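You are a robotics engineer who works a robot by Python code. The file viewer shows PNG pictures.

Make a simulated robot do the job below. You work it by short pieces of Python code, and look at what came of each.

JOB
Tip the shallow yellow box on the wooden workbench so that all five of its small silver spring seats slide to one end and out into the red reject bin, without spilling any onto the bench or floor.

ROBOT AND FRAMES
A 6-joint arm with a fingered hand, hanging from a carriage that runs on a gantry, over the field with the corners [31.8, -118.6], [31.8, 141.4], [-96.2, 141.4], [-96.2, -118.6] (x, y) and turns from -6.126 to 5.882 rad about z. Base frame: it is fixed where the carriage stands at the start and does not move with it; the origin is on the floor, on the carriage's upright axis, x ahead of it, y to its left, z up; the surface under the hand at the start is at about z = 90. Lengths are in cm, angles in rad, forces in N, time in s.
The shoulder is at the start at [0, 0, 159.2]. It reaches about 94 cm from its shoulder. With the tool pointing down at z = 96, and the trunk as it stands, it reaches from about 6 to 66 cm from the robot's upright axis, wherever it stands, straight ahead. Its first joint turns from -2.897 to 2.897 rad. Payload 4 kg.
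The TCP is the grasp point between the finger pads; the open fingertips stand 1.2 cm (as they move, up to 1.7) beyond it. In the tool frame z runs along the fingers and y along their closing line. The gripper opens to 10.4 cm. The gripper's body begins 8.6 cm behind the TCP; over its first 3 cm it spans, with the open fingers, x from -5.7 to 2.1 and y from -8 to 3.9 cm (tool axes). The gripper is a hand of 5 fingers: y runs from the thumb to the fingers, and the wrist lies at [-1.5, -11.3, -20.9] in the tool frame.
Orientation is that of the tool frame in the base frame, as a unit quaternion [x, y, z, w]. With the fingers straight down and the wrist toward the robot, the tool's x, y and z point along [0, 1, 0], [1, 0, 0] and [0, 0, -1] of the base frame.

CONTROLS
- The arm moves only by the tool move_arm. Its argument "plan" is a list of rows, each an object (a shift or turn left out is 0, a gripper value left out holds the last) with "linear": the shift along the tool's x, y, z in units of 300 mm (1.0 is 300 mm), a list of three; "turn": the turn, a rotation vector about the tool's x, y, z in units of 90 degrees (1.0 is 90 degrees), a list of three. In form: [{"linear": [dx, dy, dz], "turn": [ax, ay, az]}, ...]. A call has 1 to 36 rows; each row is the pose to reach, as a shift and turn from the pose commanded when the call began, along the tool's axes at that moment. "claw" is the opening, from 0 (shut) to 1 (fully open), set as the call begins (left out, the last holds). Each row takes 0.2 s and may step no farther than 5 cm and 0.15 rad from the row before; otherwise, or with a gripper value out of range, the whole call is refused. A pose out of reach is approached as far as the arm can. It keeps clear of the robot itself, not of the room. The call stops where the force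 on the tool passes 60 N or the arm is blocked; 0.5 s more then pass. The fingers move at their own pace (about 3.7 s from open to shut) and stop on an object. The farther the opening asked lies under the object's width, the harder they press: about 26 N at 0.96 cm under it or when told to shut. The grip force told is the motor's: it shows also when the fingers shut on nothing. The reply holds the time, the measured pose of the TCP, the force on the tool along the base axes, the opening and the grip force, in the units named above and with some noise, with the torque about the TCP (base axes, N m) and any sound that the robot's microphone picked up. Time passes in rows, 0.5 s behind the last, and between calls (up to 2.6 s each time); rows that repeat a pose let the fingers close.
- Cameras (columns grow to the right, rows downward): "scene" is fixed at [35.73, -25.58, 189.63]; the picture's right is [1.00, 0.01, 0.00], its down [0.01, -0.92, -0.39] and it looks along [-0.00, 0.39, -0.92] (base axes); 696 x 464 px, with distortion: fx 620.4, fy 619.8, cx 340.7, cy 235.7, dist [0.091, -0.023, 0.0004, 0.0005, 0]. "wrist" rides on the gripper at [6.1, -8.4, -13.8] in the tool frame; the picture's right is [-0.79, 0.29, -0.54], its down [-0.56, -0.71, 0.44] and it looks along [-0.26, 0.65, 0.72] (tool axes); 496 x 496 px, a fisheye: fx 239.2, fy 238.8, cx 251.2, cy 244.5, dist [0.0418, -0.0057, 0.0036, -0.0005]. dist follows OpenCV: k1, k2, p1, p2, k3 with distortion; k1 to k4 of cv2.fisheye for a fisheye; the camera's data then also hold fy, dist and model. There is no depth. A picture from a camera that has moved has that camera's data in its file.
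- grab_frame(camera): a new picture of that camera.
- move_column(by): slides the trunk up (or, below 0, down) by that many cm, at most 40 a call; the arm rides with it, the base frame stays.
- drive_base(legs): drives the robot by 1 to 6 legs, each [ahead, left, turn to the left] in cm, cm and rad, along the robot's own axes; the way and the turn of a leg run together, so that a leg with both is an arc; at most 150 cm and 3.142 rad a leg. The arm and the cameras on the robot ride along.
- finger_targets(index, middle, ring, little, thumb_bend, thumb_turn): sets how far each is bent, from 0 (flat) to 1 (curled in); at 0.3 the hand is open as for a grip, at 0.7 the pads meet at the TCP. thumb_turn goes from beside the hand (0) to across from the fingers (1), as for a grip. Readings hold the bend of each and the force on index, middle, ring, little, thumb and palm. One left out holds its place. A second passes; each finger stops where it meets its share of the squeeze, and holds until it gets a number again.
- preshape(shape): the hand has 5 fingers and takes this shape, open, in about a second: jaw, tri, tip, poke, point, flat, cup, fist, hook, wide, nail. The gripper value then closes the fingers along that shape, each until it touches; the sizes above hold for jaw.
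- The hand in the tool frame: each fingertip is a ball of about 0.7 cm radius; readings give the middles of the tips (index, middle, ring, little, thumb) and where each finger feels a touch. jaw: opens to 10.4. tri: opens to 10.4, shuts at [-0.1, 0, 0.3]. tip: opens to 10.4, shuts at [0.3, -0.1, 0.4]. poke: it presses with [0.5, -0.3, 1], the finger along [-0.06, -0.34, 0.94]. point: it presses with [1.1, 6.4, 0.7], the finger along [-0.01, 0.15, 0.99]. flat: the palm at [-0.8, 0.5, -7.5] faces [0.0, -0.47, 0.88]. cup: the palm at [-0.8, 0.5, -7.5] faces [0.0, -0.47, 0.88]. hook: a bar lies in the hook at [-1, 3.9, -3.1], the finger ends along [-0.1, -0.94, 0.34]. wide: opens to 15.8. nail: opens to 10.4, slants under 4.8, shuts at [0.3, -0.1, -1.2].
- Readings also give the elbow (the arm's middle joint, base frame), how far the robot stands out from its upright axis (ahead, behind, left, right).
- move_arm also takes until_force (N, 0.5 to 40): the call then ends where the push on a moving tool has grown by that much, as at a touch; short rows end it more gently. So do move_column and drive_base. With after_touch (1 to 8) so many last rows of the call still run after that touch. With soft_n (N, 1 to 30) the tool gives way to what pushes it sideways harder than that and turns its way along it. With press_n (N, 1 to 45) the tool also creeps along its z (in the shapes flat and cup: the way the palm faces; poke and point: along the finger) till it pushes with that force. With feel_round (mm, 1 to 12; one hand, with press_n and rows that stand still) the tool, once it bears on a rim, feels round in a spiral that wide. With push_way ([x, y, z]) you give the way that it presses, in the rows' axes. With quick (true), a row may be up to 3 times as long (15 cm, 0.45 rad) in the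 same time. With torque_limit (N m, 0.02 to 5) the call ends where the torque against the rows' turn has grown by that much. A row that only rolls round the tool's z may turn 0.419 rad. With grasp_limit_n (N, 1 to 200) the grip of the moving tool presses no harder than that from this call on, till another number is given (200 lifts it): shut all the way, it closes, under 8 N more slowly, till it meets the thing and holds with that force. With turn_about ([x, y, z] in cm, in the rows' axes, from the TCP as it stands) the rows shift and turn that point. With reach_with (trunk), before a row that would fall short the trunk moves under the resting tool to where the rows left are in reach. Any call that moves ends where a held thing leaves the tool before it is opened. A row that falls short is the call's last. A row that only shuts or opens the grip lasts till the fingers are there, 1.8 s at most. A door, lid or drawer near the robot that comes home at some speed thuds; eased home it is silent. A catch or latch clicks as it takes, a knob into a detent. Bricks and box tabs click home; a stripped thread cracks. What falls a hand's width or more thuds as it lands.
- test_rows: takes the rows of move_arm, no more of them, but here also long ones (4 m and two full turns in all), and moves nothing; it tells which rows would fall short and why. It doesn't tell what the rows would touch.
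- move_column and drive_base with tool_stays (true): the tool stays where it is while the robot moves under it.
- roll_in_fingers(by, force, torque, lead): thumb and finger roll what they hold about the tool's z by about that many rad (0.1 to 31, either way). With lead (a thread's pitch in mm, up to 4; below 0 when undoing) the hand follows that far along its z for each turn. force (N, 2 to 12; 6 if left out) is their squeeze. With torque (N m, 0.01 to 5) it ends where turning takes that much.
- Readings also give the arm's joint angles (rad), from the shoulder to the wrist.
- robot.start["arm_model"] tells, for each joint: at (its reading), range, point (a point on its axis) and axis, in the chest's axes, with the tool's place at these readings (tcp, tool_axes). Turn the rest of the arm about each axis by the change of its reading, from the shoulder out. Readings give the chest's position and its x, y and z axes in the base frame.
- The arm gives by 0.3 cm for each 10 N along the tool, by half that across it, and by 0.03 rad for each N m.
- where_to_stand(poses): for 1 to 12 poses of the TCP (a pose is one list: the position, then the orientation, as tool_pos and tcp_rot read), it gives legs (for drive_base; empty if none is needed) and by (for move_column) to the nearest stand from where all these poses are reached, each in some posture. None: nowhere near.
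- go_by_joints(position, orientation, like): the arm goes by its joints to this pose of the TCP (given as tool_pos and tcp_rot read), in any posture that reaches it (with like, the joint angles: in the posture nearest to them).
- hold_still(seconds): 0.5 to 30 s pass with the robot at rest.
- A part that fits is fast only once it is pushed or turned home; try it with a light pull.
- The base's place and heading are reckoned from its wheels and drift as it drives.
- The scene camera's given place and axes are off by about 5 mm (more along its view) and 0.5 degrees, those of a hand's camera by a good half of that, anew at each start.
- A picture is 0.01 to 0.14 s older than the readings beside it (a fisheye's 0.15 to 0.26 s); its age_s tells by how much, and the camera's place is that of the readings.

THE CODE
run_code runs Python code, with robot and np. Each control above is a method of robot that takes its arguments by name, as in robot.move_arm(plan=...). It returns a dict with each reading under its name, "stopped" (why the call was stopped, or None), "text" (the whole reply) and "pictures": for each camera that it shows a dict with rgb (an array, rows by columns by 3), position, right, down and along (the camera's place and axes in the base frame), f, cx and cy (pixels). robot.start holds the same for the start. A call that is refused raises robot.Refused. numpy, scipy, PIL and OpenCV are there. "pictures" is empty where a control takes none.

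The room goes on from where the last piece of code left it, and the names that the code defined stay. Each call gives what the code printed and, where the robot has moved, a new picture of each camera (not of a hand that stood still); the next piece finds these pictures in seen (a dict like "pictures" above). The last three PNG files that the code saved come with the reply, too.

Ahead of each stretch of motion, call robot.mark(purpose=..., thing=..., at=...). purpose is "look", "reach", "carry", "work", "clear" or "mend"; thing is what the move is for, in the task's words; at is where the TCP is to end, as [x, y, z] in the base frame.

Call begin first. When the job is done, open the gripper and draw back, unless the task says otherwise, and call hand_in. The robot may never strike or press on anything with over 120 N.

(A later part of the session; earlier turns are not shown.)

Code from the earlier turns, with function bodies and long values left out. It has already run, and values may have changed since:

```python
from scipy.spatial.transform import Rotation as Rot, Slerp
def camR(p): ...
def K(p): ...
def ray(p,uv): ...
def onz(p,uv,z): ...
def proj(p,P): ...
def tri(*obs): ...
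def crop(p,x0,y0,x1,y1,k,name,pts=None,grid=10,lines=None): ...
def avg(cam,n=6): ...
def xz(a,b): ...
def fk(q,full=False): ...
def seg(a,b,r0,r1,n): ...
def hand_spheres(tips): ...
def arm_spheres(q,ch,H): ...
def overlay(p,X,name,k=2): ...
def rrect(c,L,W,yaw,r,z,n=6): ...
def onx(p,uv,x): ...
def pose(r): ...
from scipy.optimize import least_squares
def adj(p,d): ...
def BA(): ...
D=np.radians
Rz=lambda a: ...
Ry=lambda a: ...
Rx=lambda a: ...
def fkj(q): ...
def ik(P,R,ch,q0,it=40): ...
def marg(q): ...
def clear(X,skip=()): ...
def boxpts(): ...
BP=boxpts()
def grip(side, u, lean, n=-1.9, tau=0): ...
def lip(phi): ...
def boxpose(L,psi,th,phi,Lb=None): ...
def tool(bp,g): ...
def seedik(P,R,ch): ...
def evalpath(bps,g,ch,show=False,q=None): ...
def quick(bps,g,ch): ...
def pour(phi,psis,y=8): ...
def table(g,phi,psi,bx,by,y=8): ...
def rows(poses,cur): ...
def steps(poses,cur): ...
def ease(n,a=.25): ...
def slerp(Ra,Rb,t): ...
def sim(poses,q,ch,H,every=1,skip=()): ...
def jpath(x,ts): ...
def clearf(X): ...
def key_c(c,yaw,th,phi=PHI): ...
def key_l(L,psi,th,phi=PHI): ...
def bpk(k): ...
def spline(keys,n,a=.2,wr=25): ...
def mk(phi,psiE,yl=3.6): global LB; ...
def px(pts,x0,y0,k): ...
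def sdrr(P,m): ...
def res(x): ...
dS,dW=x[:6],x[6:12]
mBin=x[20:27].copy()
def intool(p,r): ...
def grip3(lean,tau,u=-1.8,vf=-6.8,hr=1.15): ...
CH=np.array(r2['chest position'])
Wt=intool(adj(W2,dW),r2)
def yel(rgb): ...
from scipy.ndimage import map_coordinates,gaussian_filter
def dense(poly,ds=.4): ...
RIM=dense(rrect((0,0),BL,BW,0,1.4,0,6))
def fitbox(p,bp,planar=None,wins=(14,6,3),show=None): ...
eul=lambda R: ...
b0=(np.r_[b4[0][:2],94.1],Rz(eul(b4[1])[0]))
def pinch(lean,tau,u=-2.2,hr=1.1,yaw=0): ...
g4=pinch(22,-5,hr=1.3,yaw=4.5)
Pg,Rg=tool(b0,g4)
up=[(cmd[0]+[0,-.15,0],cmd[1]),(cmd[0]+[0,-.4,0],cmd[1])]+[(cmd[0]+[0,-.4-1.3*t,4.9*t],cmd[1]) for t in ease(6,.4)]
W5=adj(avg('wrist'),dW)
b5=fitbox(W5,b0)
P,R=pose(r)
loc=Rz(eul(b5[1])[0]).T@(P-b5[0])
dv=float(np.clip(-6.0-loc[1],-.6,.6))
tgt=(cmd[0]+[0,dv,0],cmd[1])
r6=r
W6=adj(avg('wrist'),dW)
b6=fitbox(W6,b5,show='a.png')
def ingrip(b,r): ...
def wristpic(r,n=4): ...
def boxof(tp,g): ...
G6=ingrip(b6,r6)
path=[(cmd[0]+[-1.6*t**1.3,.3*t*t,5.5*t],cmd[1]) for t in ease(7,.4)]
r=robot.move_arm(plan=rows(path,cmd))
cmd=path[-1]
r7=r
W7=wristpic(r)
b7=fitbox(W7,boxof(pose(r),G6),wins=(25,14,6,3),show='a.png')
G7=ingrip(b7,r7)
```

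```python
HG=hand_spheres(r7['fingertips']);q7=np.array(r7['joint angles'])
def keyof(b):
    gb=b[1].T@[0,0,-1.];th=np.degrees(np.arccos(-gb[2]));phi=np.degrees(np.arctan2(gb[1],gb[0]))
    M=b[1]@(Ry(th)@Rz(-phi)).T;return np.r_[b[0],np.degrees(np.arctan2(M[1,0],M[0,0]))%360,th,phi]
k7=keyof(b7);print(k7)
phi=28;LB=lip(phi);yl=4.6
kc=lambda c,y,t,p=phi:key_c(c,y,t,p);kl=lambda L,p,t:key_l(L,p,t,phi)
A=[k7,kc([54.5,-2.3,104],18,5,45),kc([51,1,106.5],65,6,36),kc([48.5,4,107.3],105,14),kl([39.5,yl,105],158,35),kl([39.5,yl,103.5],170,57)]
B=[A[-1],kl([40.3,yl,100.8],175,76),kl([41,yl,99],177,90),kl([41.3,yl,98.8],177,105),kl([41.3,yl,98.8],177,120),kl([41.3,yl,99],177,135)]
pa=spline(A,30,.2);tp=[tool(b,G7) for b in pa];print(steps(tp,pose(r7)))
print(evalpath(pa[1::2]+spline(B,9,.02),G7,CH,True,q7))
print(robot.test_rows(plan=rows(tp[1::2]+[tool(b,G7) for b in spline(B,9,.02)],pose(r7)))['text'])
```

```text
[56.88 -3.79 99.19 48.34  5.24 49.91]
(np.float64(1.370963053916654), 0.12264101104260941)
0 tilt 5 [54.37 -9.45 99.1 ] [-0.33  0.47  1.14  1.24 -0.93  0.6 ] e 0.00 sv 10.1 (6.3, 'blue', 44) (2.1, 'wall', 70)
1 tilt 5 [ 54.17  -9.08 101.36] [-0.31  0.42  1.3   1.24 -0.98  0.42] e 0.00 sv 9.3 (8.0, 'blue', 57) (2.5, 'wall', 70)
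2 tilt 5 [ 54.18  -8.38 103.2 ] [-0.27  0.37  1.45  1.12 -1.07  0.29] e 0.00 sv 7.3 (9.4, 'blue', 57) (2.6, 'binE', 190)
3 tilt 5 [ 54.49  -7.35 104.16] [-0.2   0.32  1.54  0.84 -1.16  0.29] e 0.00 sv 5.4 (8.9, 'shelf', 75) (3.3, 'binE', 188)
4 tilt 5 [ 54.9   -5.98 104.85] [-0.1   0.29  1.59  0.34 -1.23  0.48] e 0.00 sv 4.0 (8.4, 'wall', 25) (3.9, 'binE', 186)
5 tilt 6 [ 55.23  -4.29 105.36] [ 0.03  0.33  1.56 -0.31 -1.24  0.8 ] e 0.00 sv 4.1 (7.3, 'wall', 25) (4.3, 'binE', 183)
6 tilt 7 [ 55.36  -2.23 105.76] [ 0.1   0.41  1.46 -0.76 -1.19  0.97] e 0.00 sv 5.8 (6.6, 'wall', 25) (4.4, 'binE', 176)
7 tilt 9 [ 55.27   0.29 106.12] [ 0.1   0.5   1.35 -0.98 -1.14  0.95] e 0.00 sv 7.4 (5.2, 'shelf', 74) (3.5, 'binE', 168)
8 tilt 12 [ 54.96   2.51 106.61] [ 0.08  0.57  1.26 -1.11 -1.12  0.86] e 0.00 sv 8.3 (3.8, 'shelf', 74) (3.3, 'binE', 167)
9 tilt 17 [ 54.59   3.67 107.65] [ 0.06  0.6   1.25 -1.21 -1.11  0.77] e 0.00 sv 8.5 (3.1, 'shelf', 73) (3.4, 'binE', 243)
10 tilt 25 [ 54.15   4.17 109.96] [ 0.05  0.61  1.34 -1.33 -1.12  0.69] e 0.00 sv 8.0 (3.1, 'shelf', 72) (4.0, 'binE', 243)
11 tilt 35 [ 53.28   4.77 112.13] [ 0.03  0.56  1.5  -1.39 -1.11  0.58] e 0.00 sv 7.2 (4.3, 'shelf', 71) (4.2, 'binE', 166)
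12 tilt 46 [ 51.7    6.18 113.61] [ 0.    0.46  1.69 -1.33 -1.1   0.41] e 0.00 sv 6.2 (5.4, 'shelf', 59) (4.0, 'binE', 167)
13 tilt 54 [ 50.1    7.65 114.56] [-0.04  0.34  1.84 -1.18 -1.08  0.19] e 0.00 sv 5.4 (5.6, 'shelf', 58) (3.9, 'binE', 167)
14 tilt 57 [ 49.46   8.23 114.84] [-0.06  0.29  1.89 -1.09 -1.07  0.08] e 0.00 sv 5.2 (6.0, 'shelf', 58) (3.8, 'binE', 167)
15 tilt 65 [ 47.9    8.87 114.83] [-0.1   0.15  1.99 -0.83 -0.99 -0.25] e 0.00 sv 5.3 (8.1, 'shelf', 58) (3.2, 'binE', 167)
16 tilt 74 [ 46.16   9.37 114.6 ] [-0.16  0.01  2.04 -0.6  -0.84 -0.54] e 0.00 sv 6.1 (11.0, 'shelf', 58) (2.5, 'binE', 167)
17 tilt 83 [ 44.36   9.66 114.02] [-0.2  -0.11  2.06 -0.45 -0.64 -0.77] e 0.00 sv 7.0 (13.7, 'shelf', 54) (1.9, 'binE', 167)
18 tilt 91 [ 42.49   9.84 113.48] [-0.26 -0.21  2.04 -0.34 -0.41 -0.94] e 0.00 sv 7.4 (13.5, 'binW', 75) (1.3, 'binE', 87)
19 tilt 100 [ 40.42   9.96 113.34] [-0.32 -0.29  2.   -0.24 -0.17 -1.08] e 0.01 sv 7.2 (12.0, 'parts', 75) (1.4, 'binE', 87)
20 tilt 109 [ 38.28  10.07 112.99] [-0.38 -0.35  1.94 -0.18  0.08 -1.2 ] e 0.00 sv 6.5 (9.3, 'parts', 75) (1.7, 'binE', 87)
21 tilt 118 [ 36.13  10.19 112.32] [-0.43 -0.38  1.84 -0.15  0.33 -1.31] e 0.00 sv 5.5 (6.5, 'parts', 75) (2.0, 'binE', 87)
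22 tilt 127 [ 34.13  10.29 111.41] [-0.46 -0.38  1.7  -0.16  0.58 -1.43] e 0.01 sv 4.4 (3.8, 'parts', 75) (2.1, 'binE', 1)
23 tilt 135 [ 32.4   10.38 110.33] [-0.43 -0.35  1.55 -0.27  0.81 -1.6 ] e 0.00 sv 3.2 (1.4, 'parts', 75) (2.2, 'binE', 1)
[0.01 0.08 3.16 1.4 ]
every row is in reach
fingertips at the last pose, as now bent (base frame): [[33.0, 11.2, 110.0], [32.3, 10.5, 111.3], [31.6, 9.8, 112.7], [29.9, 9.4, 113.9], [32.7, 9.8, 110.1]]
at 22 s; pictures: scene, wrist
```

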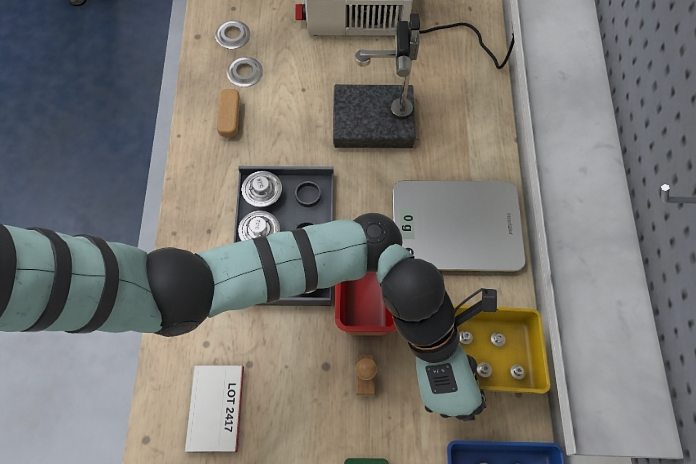

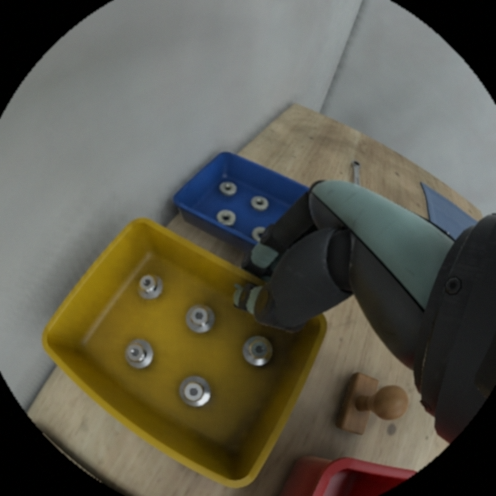

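```python
yl=5.0
A=[k7,kc([54.3,-2.3,104],18,5,45),kc([50,1,106],65,6,38),kc([47,4.3,106.3],112,13,32)]
A2=[A[-1],key_l([38.6,yl,103.5],158,35,31),key_l([39,yl,102.5],170,55,29),kl([39.8,yl,101.5],175,72)]
pa=spline(A,21,.22);tp=[tool(b,G7) for b in pa];print(steps(tp,pose(r7)))
w=evalpath(pa[2::3]+spline(A2,8,.02),G7,CH,True,q7);print(w)
if w[0]<.1 and w[3]>3.5:
    robot.mark(purpose='carry',thing='shallow yellow box',at=[float(v) for v in tp[-1][0]])
    r=robot.move_arm(plan=rows(tp,pose(r7)));print(r['text']);r8=r;pathA=pa
    W8=wristpic(r);b8=fitbox(W8,boxof(pose(r),G7),wins=(25,14,6,3));print(keyof(b8));G8=ingrip(b8,r8);print(G8[0],np.degrees(Rot.from_matrix(G7[1]@G8[1].T).as_rotvec()))
    binO=rrect(mBin[:2],10,15.5,D(mBin[3]),1.95,mBin[2])
    crop(W8,0,0,496,496,2.5,'a.png',lines=[proj(W8,dense(binO)),proj(W8,RIM@b8[1].T+b8[0])],grid=50)
```

```text
(np.float64(1.380898536907324), 0.11851285401015153)
0 tilt 5 [ 54.16  -9.23 100.64] [-0.32  0.44  1.25  1.25 -0.96  0.48] e 0.01 sv 9.7 (7.5, 'blue', 45) (2.4, 'wall', 70)
1 tilt 5 [ 53.94  -8.14 103.41] [-0.26  0.35  1.49  1.07 -1.09  0.27] e 0.00 sv 6.8 (9.5, 'shelf', 75) (2.6, 'binE', 189)
2 tilt 5 [ 54.12  -6.31 104.47] [-0.13  0.28  1.61  0.49 -1.22  0.41] e 0.01 sv 4.2 (9.3, 'shelf', 75) (3.4, 'binE', 185)
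3 tilt 6 [ 54.31  -3.75 105.02] [ 0.06  0.32  1.56 -0.47 -1.22  0.87] e 0.00 sv 4.5 (8.0, 'wall', 25) (3.7, 'binE', 179)
4 tilt 8 [ 54.22  -0.68 105.36] [ 0.12  0.45  1.41 -0.96 -1.14  0.98] e 0.00 sv 7.1 (7.1, 'shelf', 73) (2.9, 'binE', 168)
5 tilt 11 [ 53.72   2.65 105.75] [ 0.1   0.55  1.26 -1.17 -1.07  0.86] e 0.00 sv 9.1 (4.9, 'shelf', 74) (2.7, 'binE', 242)
6 tilt 13 [ 53.32   4.3  105.92] [ 0.07  0.6   1.19 -1.24 -1.04  0.77] e 0.00 sv 9.5 (4.0, 'shelf', 74) (2.7, 'binE', 240)
7 tilt 20 [ 53.23   3.85 107.59] [ 0.07  0.57  1.3  -1.28 -1.08  0.72] e 0.00 sv 8.8 (4.4, 'shelf', 73) (2.9, 'binE', 241)
8 tilt 27 [ 52.91   3.88 109.19] [ 0.06  0.54  1.42 -1.31 -1.1   0.65] e 0.00 sv 7.9 (5.1, 'shelf', 72) (3.2, 'binE', 241)
9 tilt 34 [ 52.39   4.29 110.59] [ 0.04  0.49  1.54 -1.31 -1.1   0.56] e 0.00 sv 7.1 (6.0, 'shelf', 71) (3.2, 'binE', 243)
10 tilt 41 [ 51.61   5.36 111.79] [ 0.02  0.44  1.65 -1.27 -1.09  0.43] e 0.00 sv 6.4 (6.9, 'shelf', 60) (3.1, 'binE', 166)
11 tilt 48 [ 50.5    7.07 112.84] [-0.02  0.37  1.76 -1.2  -1.08  0.27] e 0.00 sv 5.9 (6.8, 'shelf', 59) (3.0, 'binE', 167)
12 tilt 56 [ 49.21   8.4  113.66] [-0.06  0.28  1.87 -1.06 -1.05  0.05] e 0.01 sv 5.5 (7.0, 'shelf', 58) (2.8, 'binE', 167)
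13 tilt 64 [ 47.74   9.23 114.34] [-0.1   0.16  1.97 -0.86 -0.98 -0.21] e 0.01 sv 5.4 (8.4, 'shelf', 58) (2.7, 'binE', 167)
14 tilt 72 [ 46.17   9.77 114.83] [-0.15  0.04  2.04 -0.66 -0.88 -0.47] e 0.00 sv 5.8 (10.6, 'shelf', 58) (2.8, 'binE', 167)
[0.01 0.15 4.17 4.  ]
t: 26.9
tool_pos: [53.24, 4.39, 105.99]
tcp_rot: [0.496, 0.859, 0.035, -0.122]
contact_force: [0.0, -0.1, -1.1]
wrist_torque: [-0.01, -0.07, 0.0]
width: 0.0
gripper_force: 26.0
shape: wide
bend: [0.71, 0.72, 0.72, 0.72, 0.68, 1.0]
finger forces: [13.1, 5.6, 2.6, 0.0, 21.4, 0.0]
fingertips: [[0.62, 0.59, 0.45], [-0.98, 0.34, 0.22], [-2.55, -0.03, 0.07], [-4.44, 0.21, -1.29], [0.13, -0.84, 0.17]]
touch: [[0.64, 0.1, 0.35], [-0.88, -0.26, 0.32], [-2.57, -0.48, -0.05], -, [-0.02, -0.31, 0.05]]
joint angles: [0.073, 0.592, 0.0, 1.19, -1.229, -1.042, 0.77]
elbow: [20.19, -11.92, 124.41]
joints allow a turn about the tool's z of: [0.524, -0.524]
trunk travel left (down, up): [-48.5, 11.3]
robot x, y, heading: [-4.29, -10.3, 0.0]
stands out: [63.9, 9.4, 16.9, 9.4]
chest position: [-4.0, -9.98, 153.45]
chest axes: [[1.0, 0.0, -0.0002], [0.0, 1.0, 0.0], [0.0002, 0.0, 1.0]]
fit n 106 med px 0.28
[ 46.98   4.27 105.15 184.56  10.04  74.48]
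[-2.05 -5.97 -0.26] [-2.58 -7.97 -2.39]
at 27 s; pictures: scene, wrist, a.png
```

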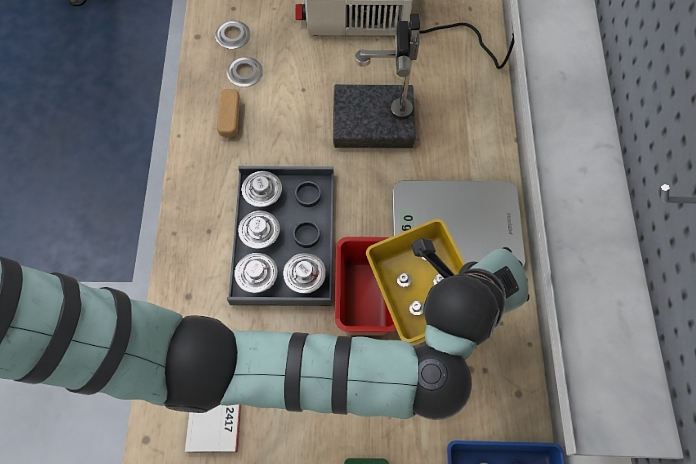

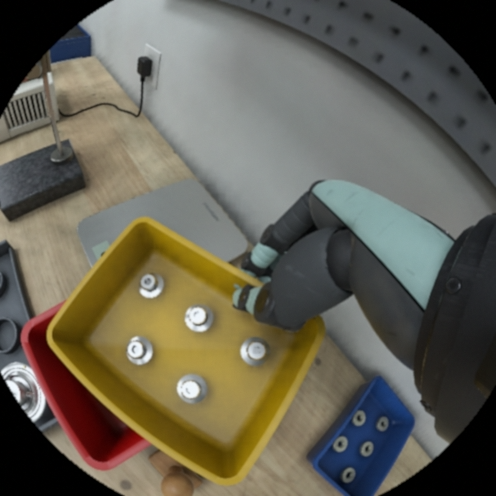

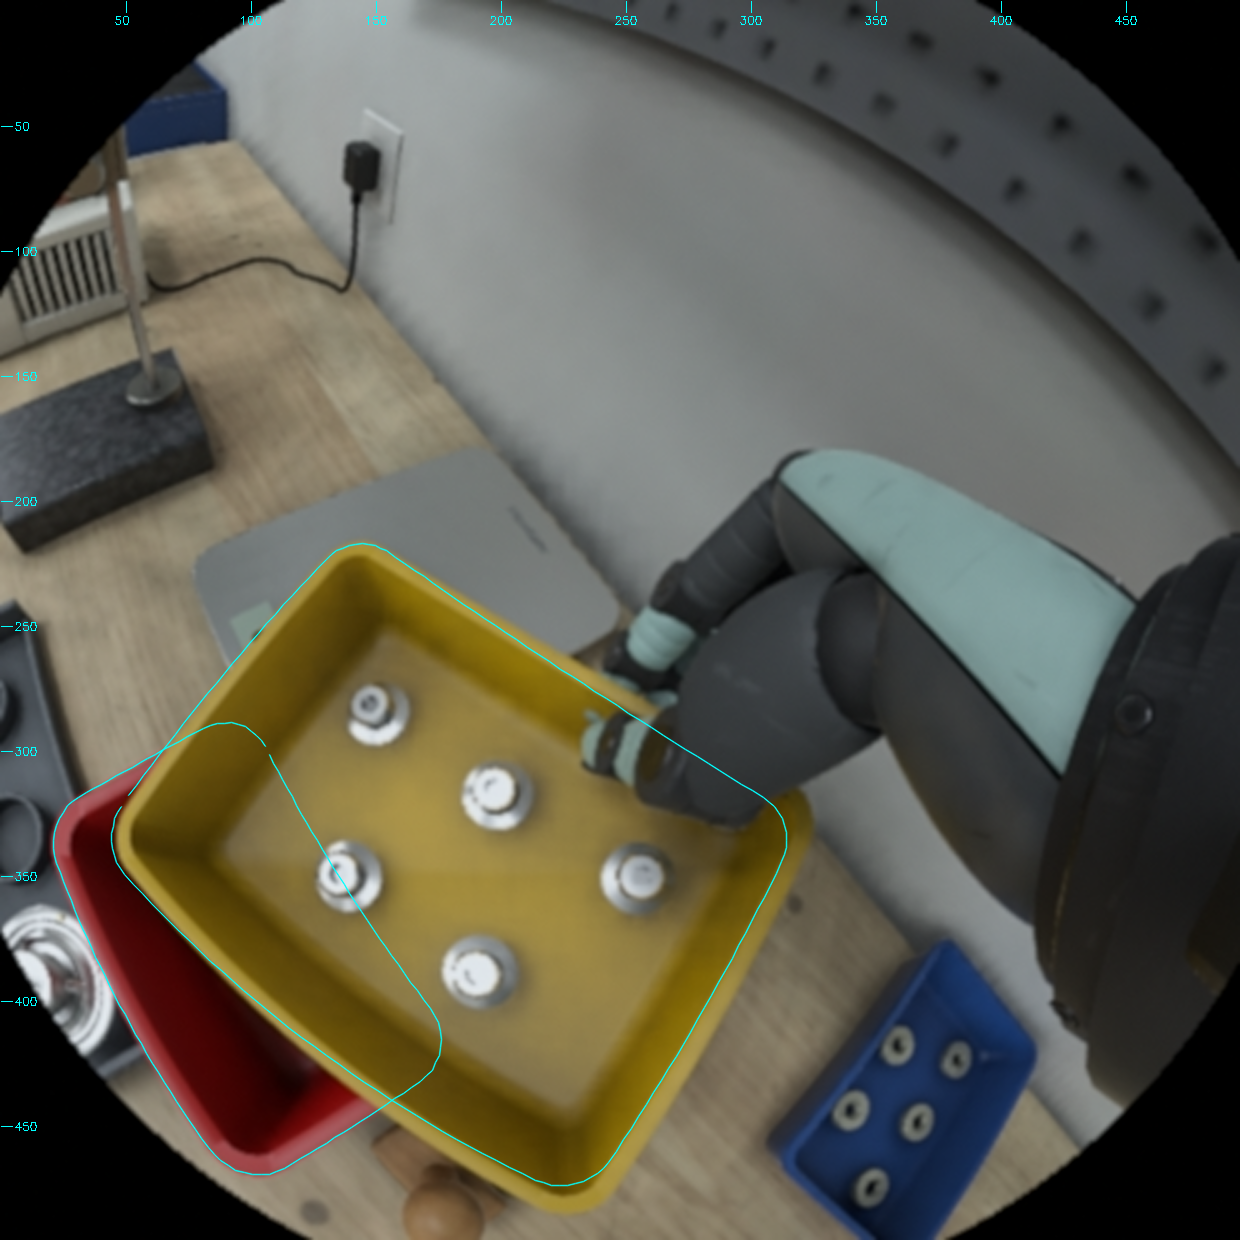

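```python
b8=fitbox(W8,boxof(pose(r8),G7),wins=(8,5,3));print(keyof(b8));G8=ingrip(b8,r8);print(G8[0],np.degrees(Rot.from_matrix(G7[1]@G8[1].T).as_rotvec()))
crop(W8,0,0,496,496,2.5,'a.png',lines=[proj(W8,dense(binO)),proj(W8,RIM@b8[1].T+b8[0])],grid=50)
print(clear(np.c_[BP@b8[1].T+b8[0],np.zeros(len(BP))]))
A2=[keyof(b8),key_l([38.6,yl,103.3],158,35,32),key_l([39,yl,102.5],170,55,29),kl([39.8,yl,101.5],175,72)]
pa=spline(A2,20,.2);tp=[tool(b,G8) for b in pa];print(steps(tp,pose(r8)))
print(evalpath(pa[1::2],G8,CH,True,np.array(r8['joint angles'])))
```

```text
fit n 83 med px 0.34
[ 47.1    4.18 105.88 163.65  11.63  52.09]
[-2.   -5.71 -1.07] [-2.26 -3.74 -0.62]
(2.6, 'binE', 241)
(np.float64(1.1560246536658205), 0.0768948499835235)
0 tilt 14 [ 53.19   4.13 106.65] [ 0.07  0.58  1.25 -1.26 -1.06  0.77] e 0.00 sv 9.2 (4.4, 'shelf', 74) (2.7, 'binE', 241)
1 tilt 21 [ 52.95   3.88 108.1 ] [ 0.06  0.55  1.36 -1.29 -1.1   0.72] e 0.00 sv 8.2 (4.9, 'shelf', 73) (2.9, 'binE', 241)
2 tilt 27 [ 52.52   4.   109.51] [ 0.04  0.52  1.47 -1.3  -1.14  0.64] e 0.00 sv 6.9 (5.6, 'shelf', 72) (3.0, 'binE', 242)
3 tilt 34 [ 51.99   4.27 110.72] [ 0.01  0.47  1.6  -1.25 -1.19  0.53] e 0.01 sv 5.5 (6.6, 'shelf', 71) (3.0, 'binE', 243)
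4 tilt 41 [ 51.29   5.14 111.84] [-0.03  0.4   1.72 -1.13 -1.21  0.36] e 0.00 sv 4.4 (7.0, 'shelf', 60) (3.0, 'binE', 166)
5 tilt 47 [ 50.26   6.86 112.84] [-0.07  0.33  1.82 -1.03 -1.19  0.17] e 0.00 sv 4.1 (6.9, 'shelf', 58) (3.0, 'binE', 166)
6 tilt 54 [ 49.03   8.33 113.63] [-0.12  0.24  1.91 -0.87 -1.14 -0.07] e 0.00 sv 4.1 (7.1, 'shelf', 58) (2.9, 'binE', 167)
7 tilt 62 [ 47.7    9.15 114.22] [-0.18  0.13  1.99 -0.63 -1.06 -0.36] e 0.00 sv 4.4 (8.4, 'shelf', 58) (2.7, 'binE', 167)
8 tilt 69 [ 46.3    9.7  114.66] [-0.24  0.03  2.05 -0.44 -0.95 -0.59] e 0.00 sv 5.0 (10.4, 'shelf', 58) (2.8, 'binE', 167)
9 tilt 72 [ 45.69   9.86 114.8 ] [-0.26 -0.01  2.07 -0.37 -0.89 -0.68] e 0.00 sv 5.4 (11.3, 'shelf', 54) (2.8, 'binE', 167)
[0.01 0.16 4.09 4.4 ]
at 27 s; pictures: a.png
```

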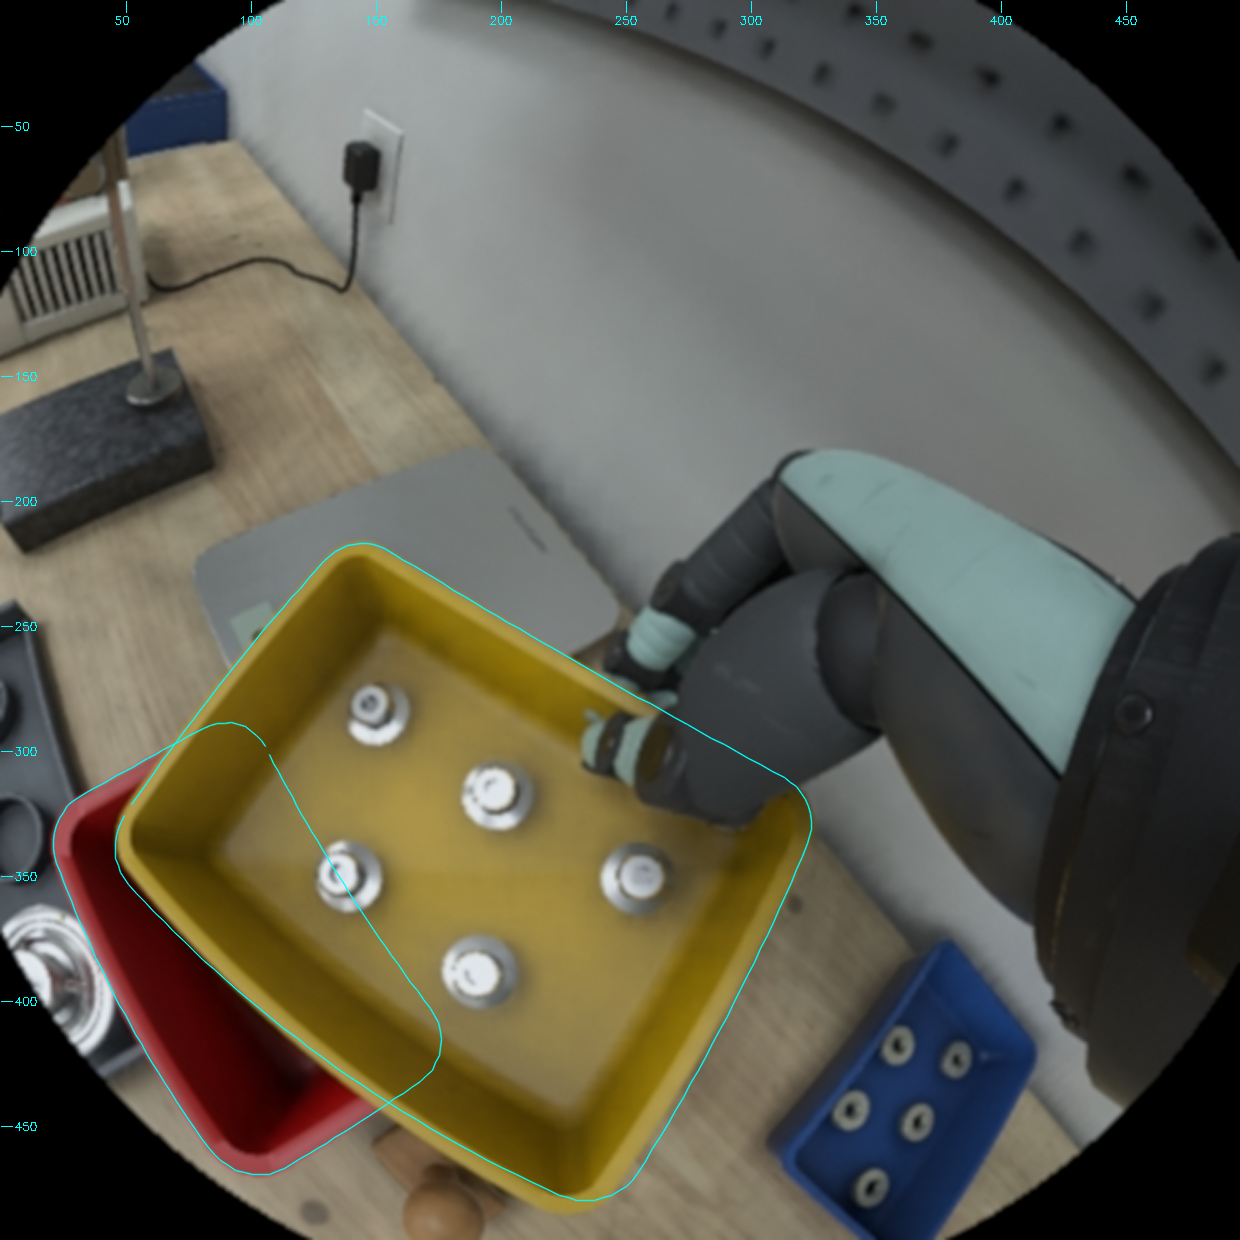

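```python
from scipy.ndimage import binary_fill_holes,label
def yel(rgb):
    a=rgb.astype(float);return (a[...,1]-a[...,2])/(a[...,0]+6)
def fitbox(p,bp,wins=(14,6,3),show=None,thr=.43):
    Y=gaussian_filter(yel(p['rgb']),.6);c,R=bp
    for win in wins:
        uv=proj(p,RIM@R.T+c);t=np.roll(uv,-1,0)-np.roll(uv,1,0);nn=np.c_[t[:,1],-t[:,0]];nn/=np.linalg.norm(nn,axis=1,keepdims=True)
        if np.mean(np.sum(nn*(uv-uv.mean(0)),1))<0: nn=-nn
        ss=np.arange(-win,win+.01,.125);idx=[];tg=[]
        for i in range(len(uv)):
            L=uv[i]+ss[:,None]*nn[i];y=map_coordinates(Y,[L[:,1],L[:,0]],order=1);j=np.nonzero(y>thr)[0]
            occl=RIM[i,1]<-5.5 and -7.6<RIM[i,0]<-.5
            if len(j) and j[-1]<len(ss)-1 and not occl: idx.append(i);tg.append(L[j[-1]])
        idx=np.array(idx);tg=np.array(tg)
        mkp=lambda x:(c+x[:3],Rot.from_rotvec(x[3:]).as_matrix()@R)
        def f(x):
            cc,RR=mkp(x);return np.sum((proj(p,RIM[idx]@RR.T+cc)-tg)*nn[idx],1)
        o=least_squares(f,np.zeros(6),loss='soft_l1',f_scale=win/5);c,R=mkp(o.x)
    print('fit n',len(idx),'med px %.2f max %.1f'%(np.median(np.abs(o.fun)),np.abs(o.fun).max()))
    if show: crop(p,0,0,496,496,2.5,show,lines=[proj(p,RIM@R.T+c),proj(p,dense(binO))],grid=50)
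    return c,R
rel=lambda Ga,Gb:np.degrees(Rot.from_matrix(Ga[1]@Gb[1].T).as_rotvec())
b6=fitbox(W6,b6);G6=ingrip(b6,r6);print(b6[0],eul(b6[1]),G6[0])
b7=fitbox(W7,b7);G7=ingrip(b7,r7);print(G7[0],rel(G6,G7))
b8=fitbox(W8,boxof(pose(r8),G7),show='a.png');G8=ingrip(b8,r8);print(G8[0],rel(G6,G8),keyof(b8))
```

```text
fit n 133 med px 0.21 max 1.3
[58.19 -4.04 94.02] [1.19 0.33 0.39] [-2.34 -5.88 -1.32]
fit n 140 med px 0.13 max 0.9
[-2.17 -5.74 -1.4 ] [-4.34  2.72 -2.6 ]
fit n 140 med px 0.66 max 3.0
[-2.14 -5.9  -1.35] [-9.33  3.68 -4.92] [ 46.83   4.45 105.64 157.61  16.52  47.69]
at 27 s; pictures: a.png
```

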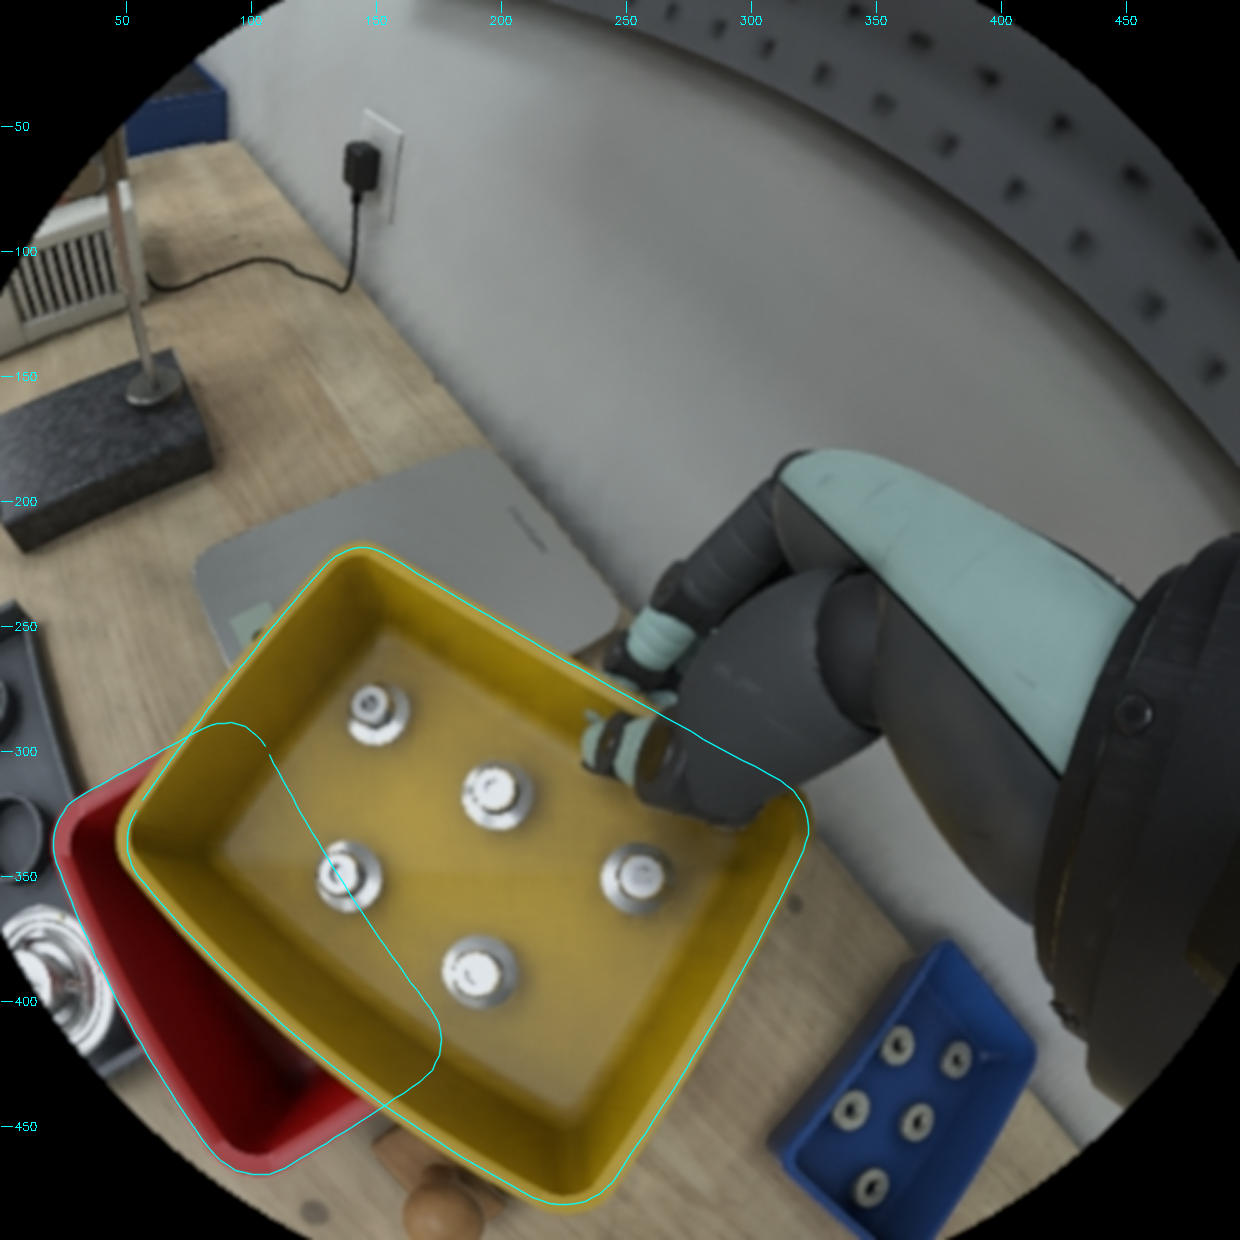

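```python
b8=fitbox(W8,b8,wins=(6,4),thr=.33);G8=ingrip(b8,r8);print(G8[0],rel(G6,G8),keyof(b8))
A2=[keyof(b8),key_l([38.6,yl,103.5],158,35,34),key_l([39,yl,102.8],170,54,30),kl([39.8,yl,101.8],175,70)]
pa=spline(A2,18,.2);tp=[tool(b,G8) for b in pa];print(steps(tp,pose(r8)))
w=evalpath(pa,G8,CH,False,np.array(r8['joint angles']));print(w)
t=robot.test_rows(plan=rows(tp,pose(r8)))['text'];print(t)
if w[0]<.1 and w[3]>3.5 and t.startswith('every'):
    robot.mark(purpose='work',thing='shallow yellow box',at=[float(v) for v in tp[-1][0]])
    r=robot.move_arm(plan=rows(tp,pose(r8)));print(r['text']);r9=r;tpA2=tp
    W9=wristpic(r);b9=fitbox(W9,boxof(pose(r),G8),wins=(30,14,6,4),thr=.36,show='a.png');G9=ingrip(b9,r9);print(G9[0],rel(G6,G9),keyof(b9),'lip',b9[0]+b9[1]@LB)
```

```text
fit n 140 med px 0.26 max 1.9
[-2.1  -5.91 -1.49] [-7.39  3.49 -5.  ] [ 46.8    4.46 105.98 152.86  15.06  43.15]
(np.float64(1.21595903835812), 0.07695643708199909)
[0.01 0.09 4.47 4.1 ]
every row is in reach
fingertips at the last pose, as now bent (base frame): [[46.7, 10.6, 114.2], [47.6, 9.8, 115.3], [48.4, 8.9, 116.4], [48.9, 8.5, 118.6], [46.4, 9.1, 114.4]]
t: 30.8
tool_pos: [46.73, 9.88, 114.75]
tcp_rot: [0.201, 0.916, 0.018, 0.347]
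contact_force: [0.4, -0.5, -1.7]
wrist_torque: [0.06, -0.01, -0.01]
width: 0.0
gripper_force: 26.6
shape: wide
bend: [0.7, 0.72, 0.72, 0.72, 0.68, 1.0]
finger forces: [14.5, 4.4, 1.8, 0.0, 21.2, 0.1]
fingertips: [[0.62, 0.59, 0.45], [-1.03, 0.2, 0.12], [-2.54, -0.07, -0.02], [-4.44, 0.21, -1.29], [0.13, -0.84, 0.17]]
touch: [[0.71, 0.11, 0.47], [-0.79, -0.26, 0.23], [-2.44, -0.61, 0.02], -, [0.05, -0.37, 0.09]]
joint angles: [-0.176, 0.108, 0.0, 2.025, -0.682, -1.016, -0.415]
elbow: [3.66, -8.49, 116.44]
joints allow a turn about the tool's z of: [1.745, -0.349]
trunk travel left (down, up): [-48.5, 11.3]
robot x, y, heading: [-4.29, -10.3, 0.0]
stands out: [54.0, 9.4, 25.1, 9.4]
chest position: [-3.98, -9.99, 153.45]
chest axes: [[1.0, -0.0001, 0.0], [0.0001, 1.0, 0.0], [0.0, 0.0, 1.0]]
fit n 140 med px 0.22 max 2.0
[-2.11 -5.89 -1.36] [-6.6   2.92 -6.71] [ 43.38   6.07 110.84 174.44  68.89  29.13] lip [ 39.73   5.36 101.6 ]
at 31 s; pictures: scene, wrist, a.png
```

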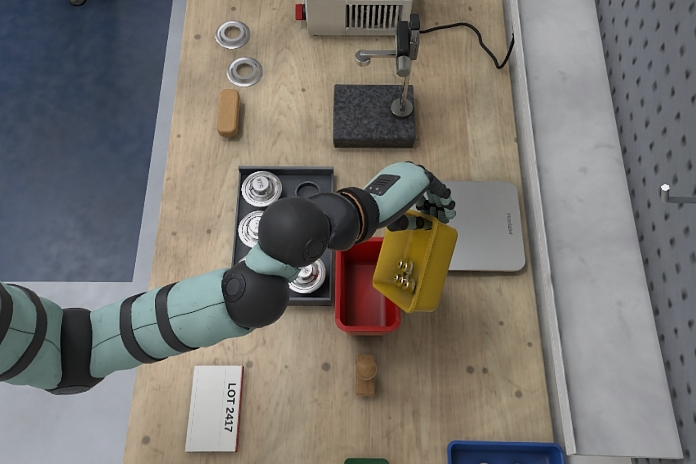

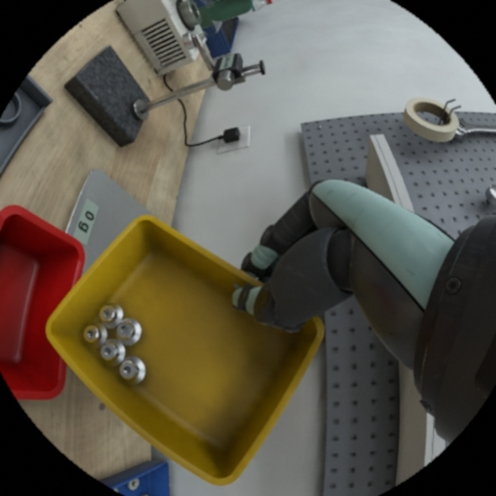

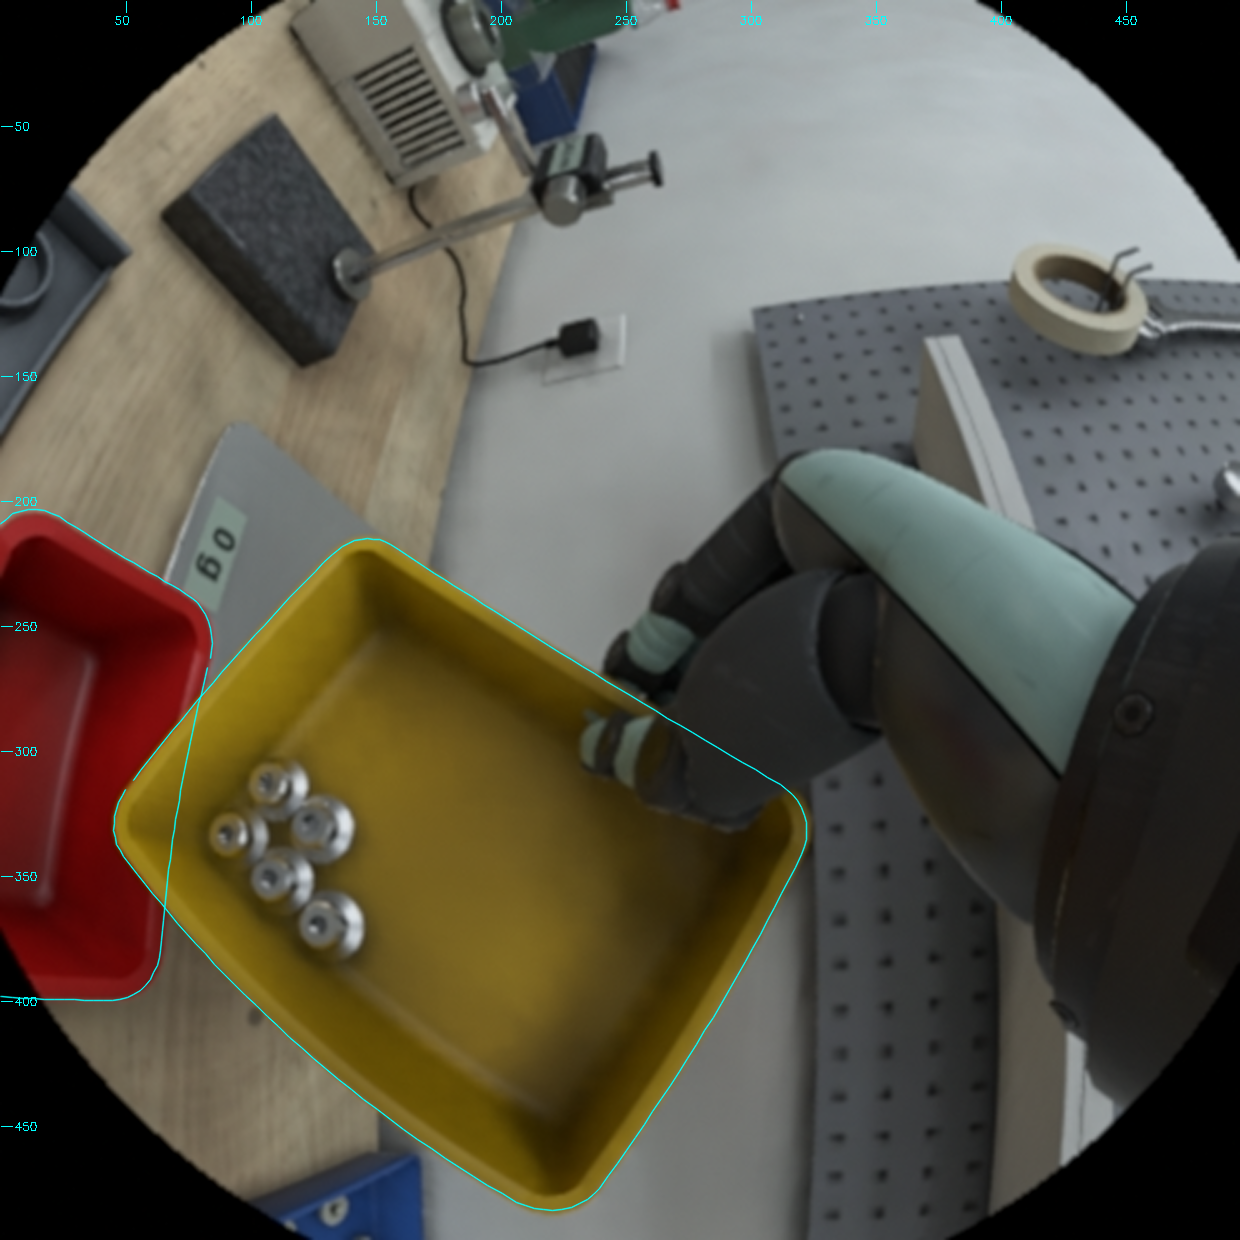

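```python
B=[keyof(b9),kl([41,5.6,100.1],177,79),kl([41.5,5.7,99.1],178,89),kl([41.5,5.7,98.6],179,104),kl([41.3,5.7,98.5],180,121)]
pb=spline(B,26,.15);tp=[tool(b,G9) for b in pb];print(steps(tp,pose(r9)))
w=evalpath(pb[1::3],G9,CH,True,np.array(r9['joint angles']));print(w)
t=robot.test_rows(plan=rows(tp,pose(r9)))['text'];print(t)
if w[0]<.1 and w[3]>3 and t.startswith('every'):
    robot.mark(purpose='work',thing='shallow yellow box',at=[float(v) for v in tp[-1][0]])
    r=robot.move_arm(plan=rows(tp,pose(r9)));print(r['text']);r10=r;tpB=tp
    W10=wristpic(r);b10=fitbox(W10,boxof(pose(r),G9),wins=(30,14,6,4),thr=.36,show='a.png');G10=ingrip(b10,r10);print(G10[0],rel(G6,G10),keyof(b10),'lip',b10[0]+b10[1]@LB)
    crop(avg('scene',4),290,190,450,360,7,'c.png')
```

```text
(np.float64(0.6104690721683848), 0.04054202197940541)
0 tilt 71 [ 46.55  10.1  114.63] [-0.19  0.08  2.03 -0.63 -0.99 -0.48] e 0.00 sv 4.9 (10.0, 'shelf', 58) (2.5, 'binE', 167)
1 tilt 77 [ 45.69  10.73 114.21] [-0.25 -0.    2.05 -0.45 -0.87 -0.7 ] e 0.00 sv 5.7 (11.9, 'shelf', 54) (2.1, 'binE', 167)
2 tilt 84 [ 44.49  11.   113.84] [-0.3  -0.09  2.05 -0.31 -0.7  -0.87] e 0.00 sv 6.6 (13.5, 'gauge', 25) (1.6, 'binE', 87)
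3 tilt 91 [ 42.92  11.12 113.53] [-0.35 -0.18  2.05 -0.21 -0.52 -1.  ] e 0.01 sv 7.1 (13.4, 'gauge', 25) (1.3, 'binE', 87)
4 tilt 97 [ 41.18  11.18 113.31] [-0.4  -0.25  2.03 -0.14 -0.34 -1.1 ] e 0.00 sv 7.2 (13.2, 'binW', 75) (1.2, 'binE', 87)
5 tilt 104 [ 39.38  11.2  113.01] [-0.45 -0.31  1.99 -0.09 -0.14 -1.18] e 0.00 sv 7.0 (11.0, 'parts', 75) (1.3, 'binE', 87)
6 tilt 111 [ 37.63  11.2  112.56] [-0.49 -0.35  1.93 -0.06  0.06 -1.26] e 0.00 sv 6.5 (8.8, 'parts', 75) (1.4, 'binE', 87)
7 tilt 117 [ 35.9   11.18 111.99] [-0.53 -0.38  1.86 -0.03  0.26 -1.32] e 0.00 sv 5.7 (6.6, 'parts', 75) (1.7, 'binE', 87)
8 tilt 121 [ 34.99  11.16 111.64] [-0.55 -0.39  1.81 -0.03  0.37 -1.36] e 0.00 sv 5.2 (5.4, 'parts', 75) (1.8, 'binE', 87)
[0.01 0.51 4.9  5.4 ]
every row is in reach
fingertips at the last pose, as now bent (base frame): [[35.4, 11.9, 111.2], [35.0, 11.1, 112.6], [34.8, 10.4, 114.0], [33.4, 10.2, 115.8], [35.1, 10.4, 111.2]]
t: 36.2
tool_pos: [34.98, 11.27, 111.6]
tcp_rot: [0.122, 0.678, 0.089, 0.719]
contact_force: [-0.1, -1.1, -0.5]
wrist_torque: [0.01, 0.0, 0.07]
width: 0.06
gripper_force: 26.2
shape: wide
bend: [0.71, 0.72, 0.72, 0.72, 0.68, 1.0]
finger forces: [15.0, 4.9, 2.5, 0.0, 22.7, 0.0]
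fingertips: [[0.62, 0.59, 0.45], [-1.01, 0.33, 0.21], [-2.54, -0.07, -0.02], [-4.44, 0.21, -1.29], [-0.03, -0.85, 0.21]]
touch: [[0.7, 0.14, 0.29], [-0.97, -0.17, 0.09], [-2.52, -0.47, -0.01], -, [-0.18, -0.28, 0.22]]
joint angles: [-0.553, -0.384, 0.0, 1.803, -0.021, 0.372, -1.361]
elbow: [-12.94, -15.67, 117.19]
joints allow a turn about the tool's z of: [0.873, -1.396]
trunk travel left (down, up): [-48.5, 11.3]
robot x, y, heading: [-4.29, -10.3, 0.0]
stands out: [40.5, 16.3, 25.9, 12.6]
chest position: [-3.99, -9.99, 153.45]
chest axes: [[1.0, 0.0, -0.0001], [0.0, 1.0, 0.0], [0.0001, 0.0, 1.0]]
heard: thud, thud
fit n 140 med px 0.30 max 1.8
[-2.17 -5.73 -1.3 ] [ 6.53  1.16 -3.7 ] [ 34.86   7.35 106.71 167.69 113.71  30.24] lip [38.58  5.65 97.62]
at 36 s; pictures: scene, wrist, a.png, c.png
```

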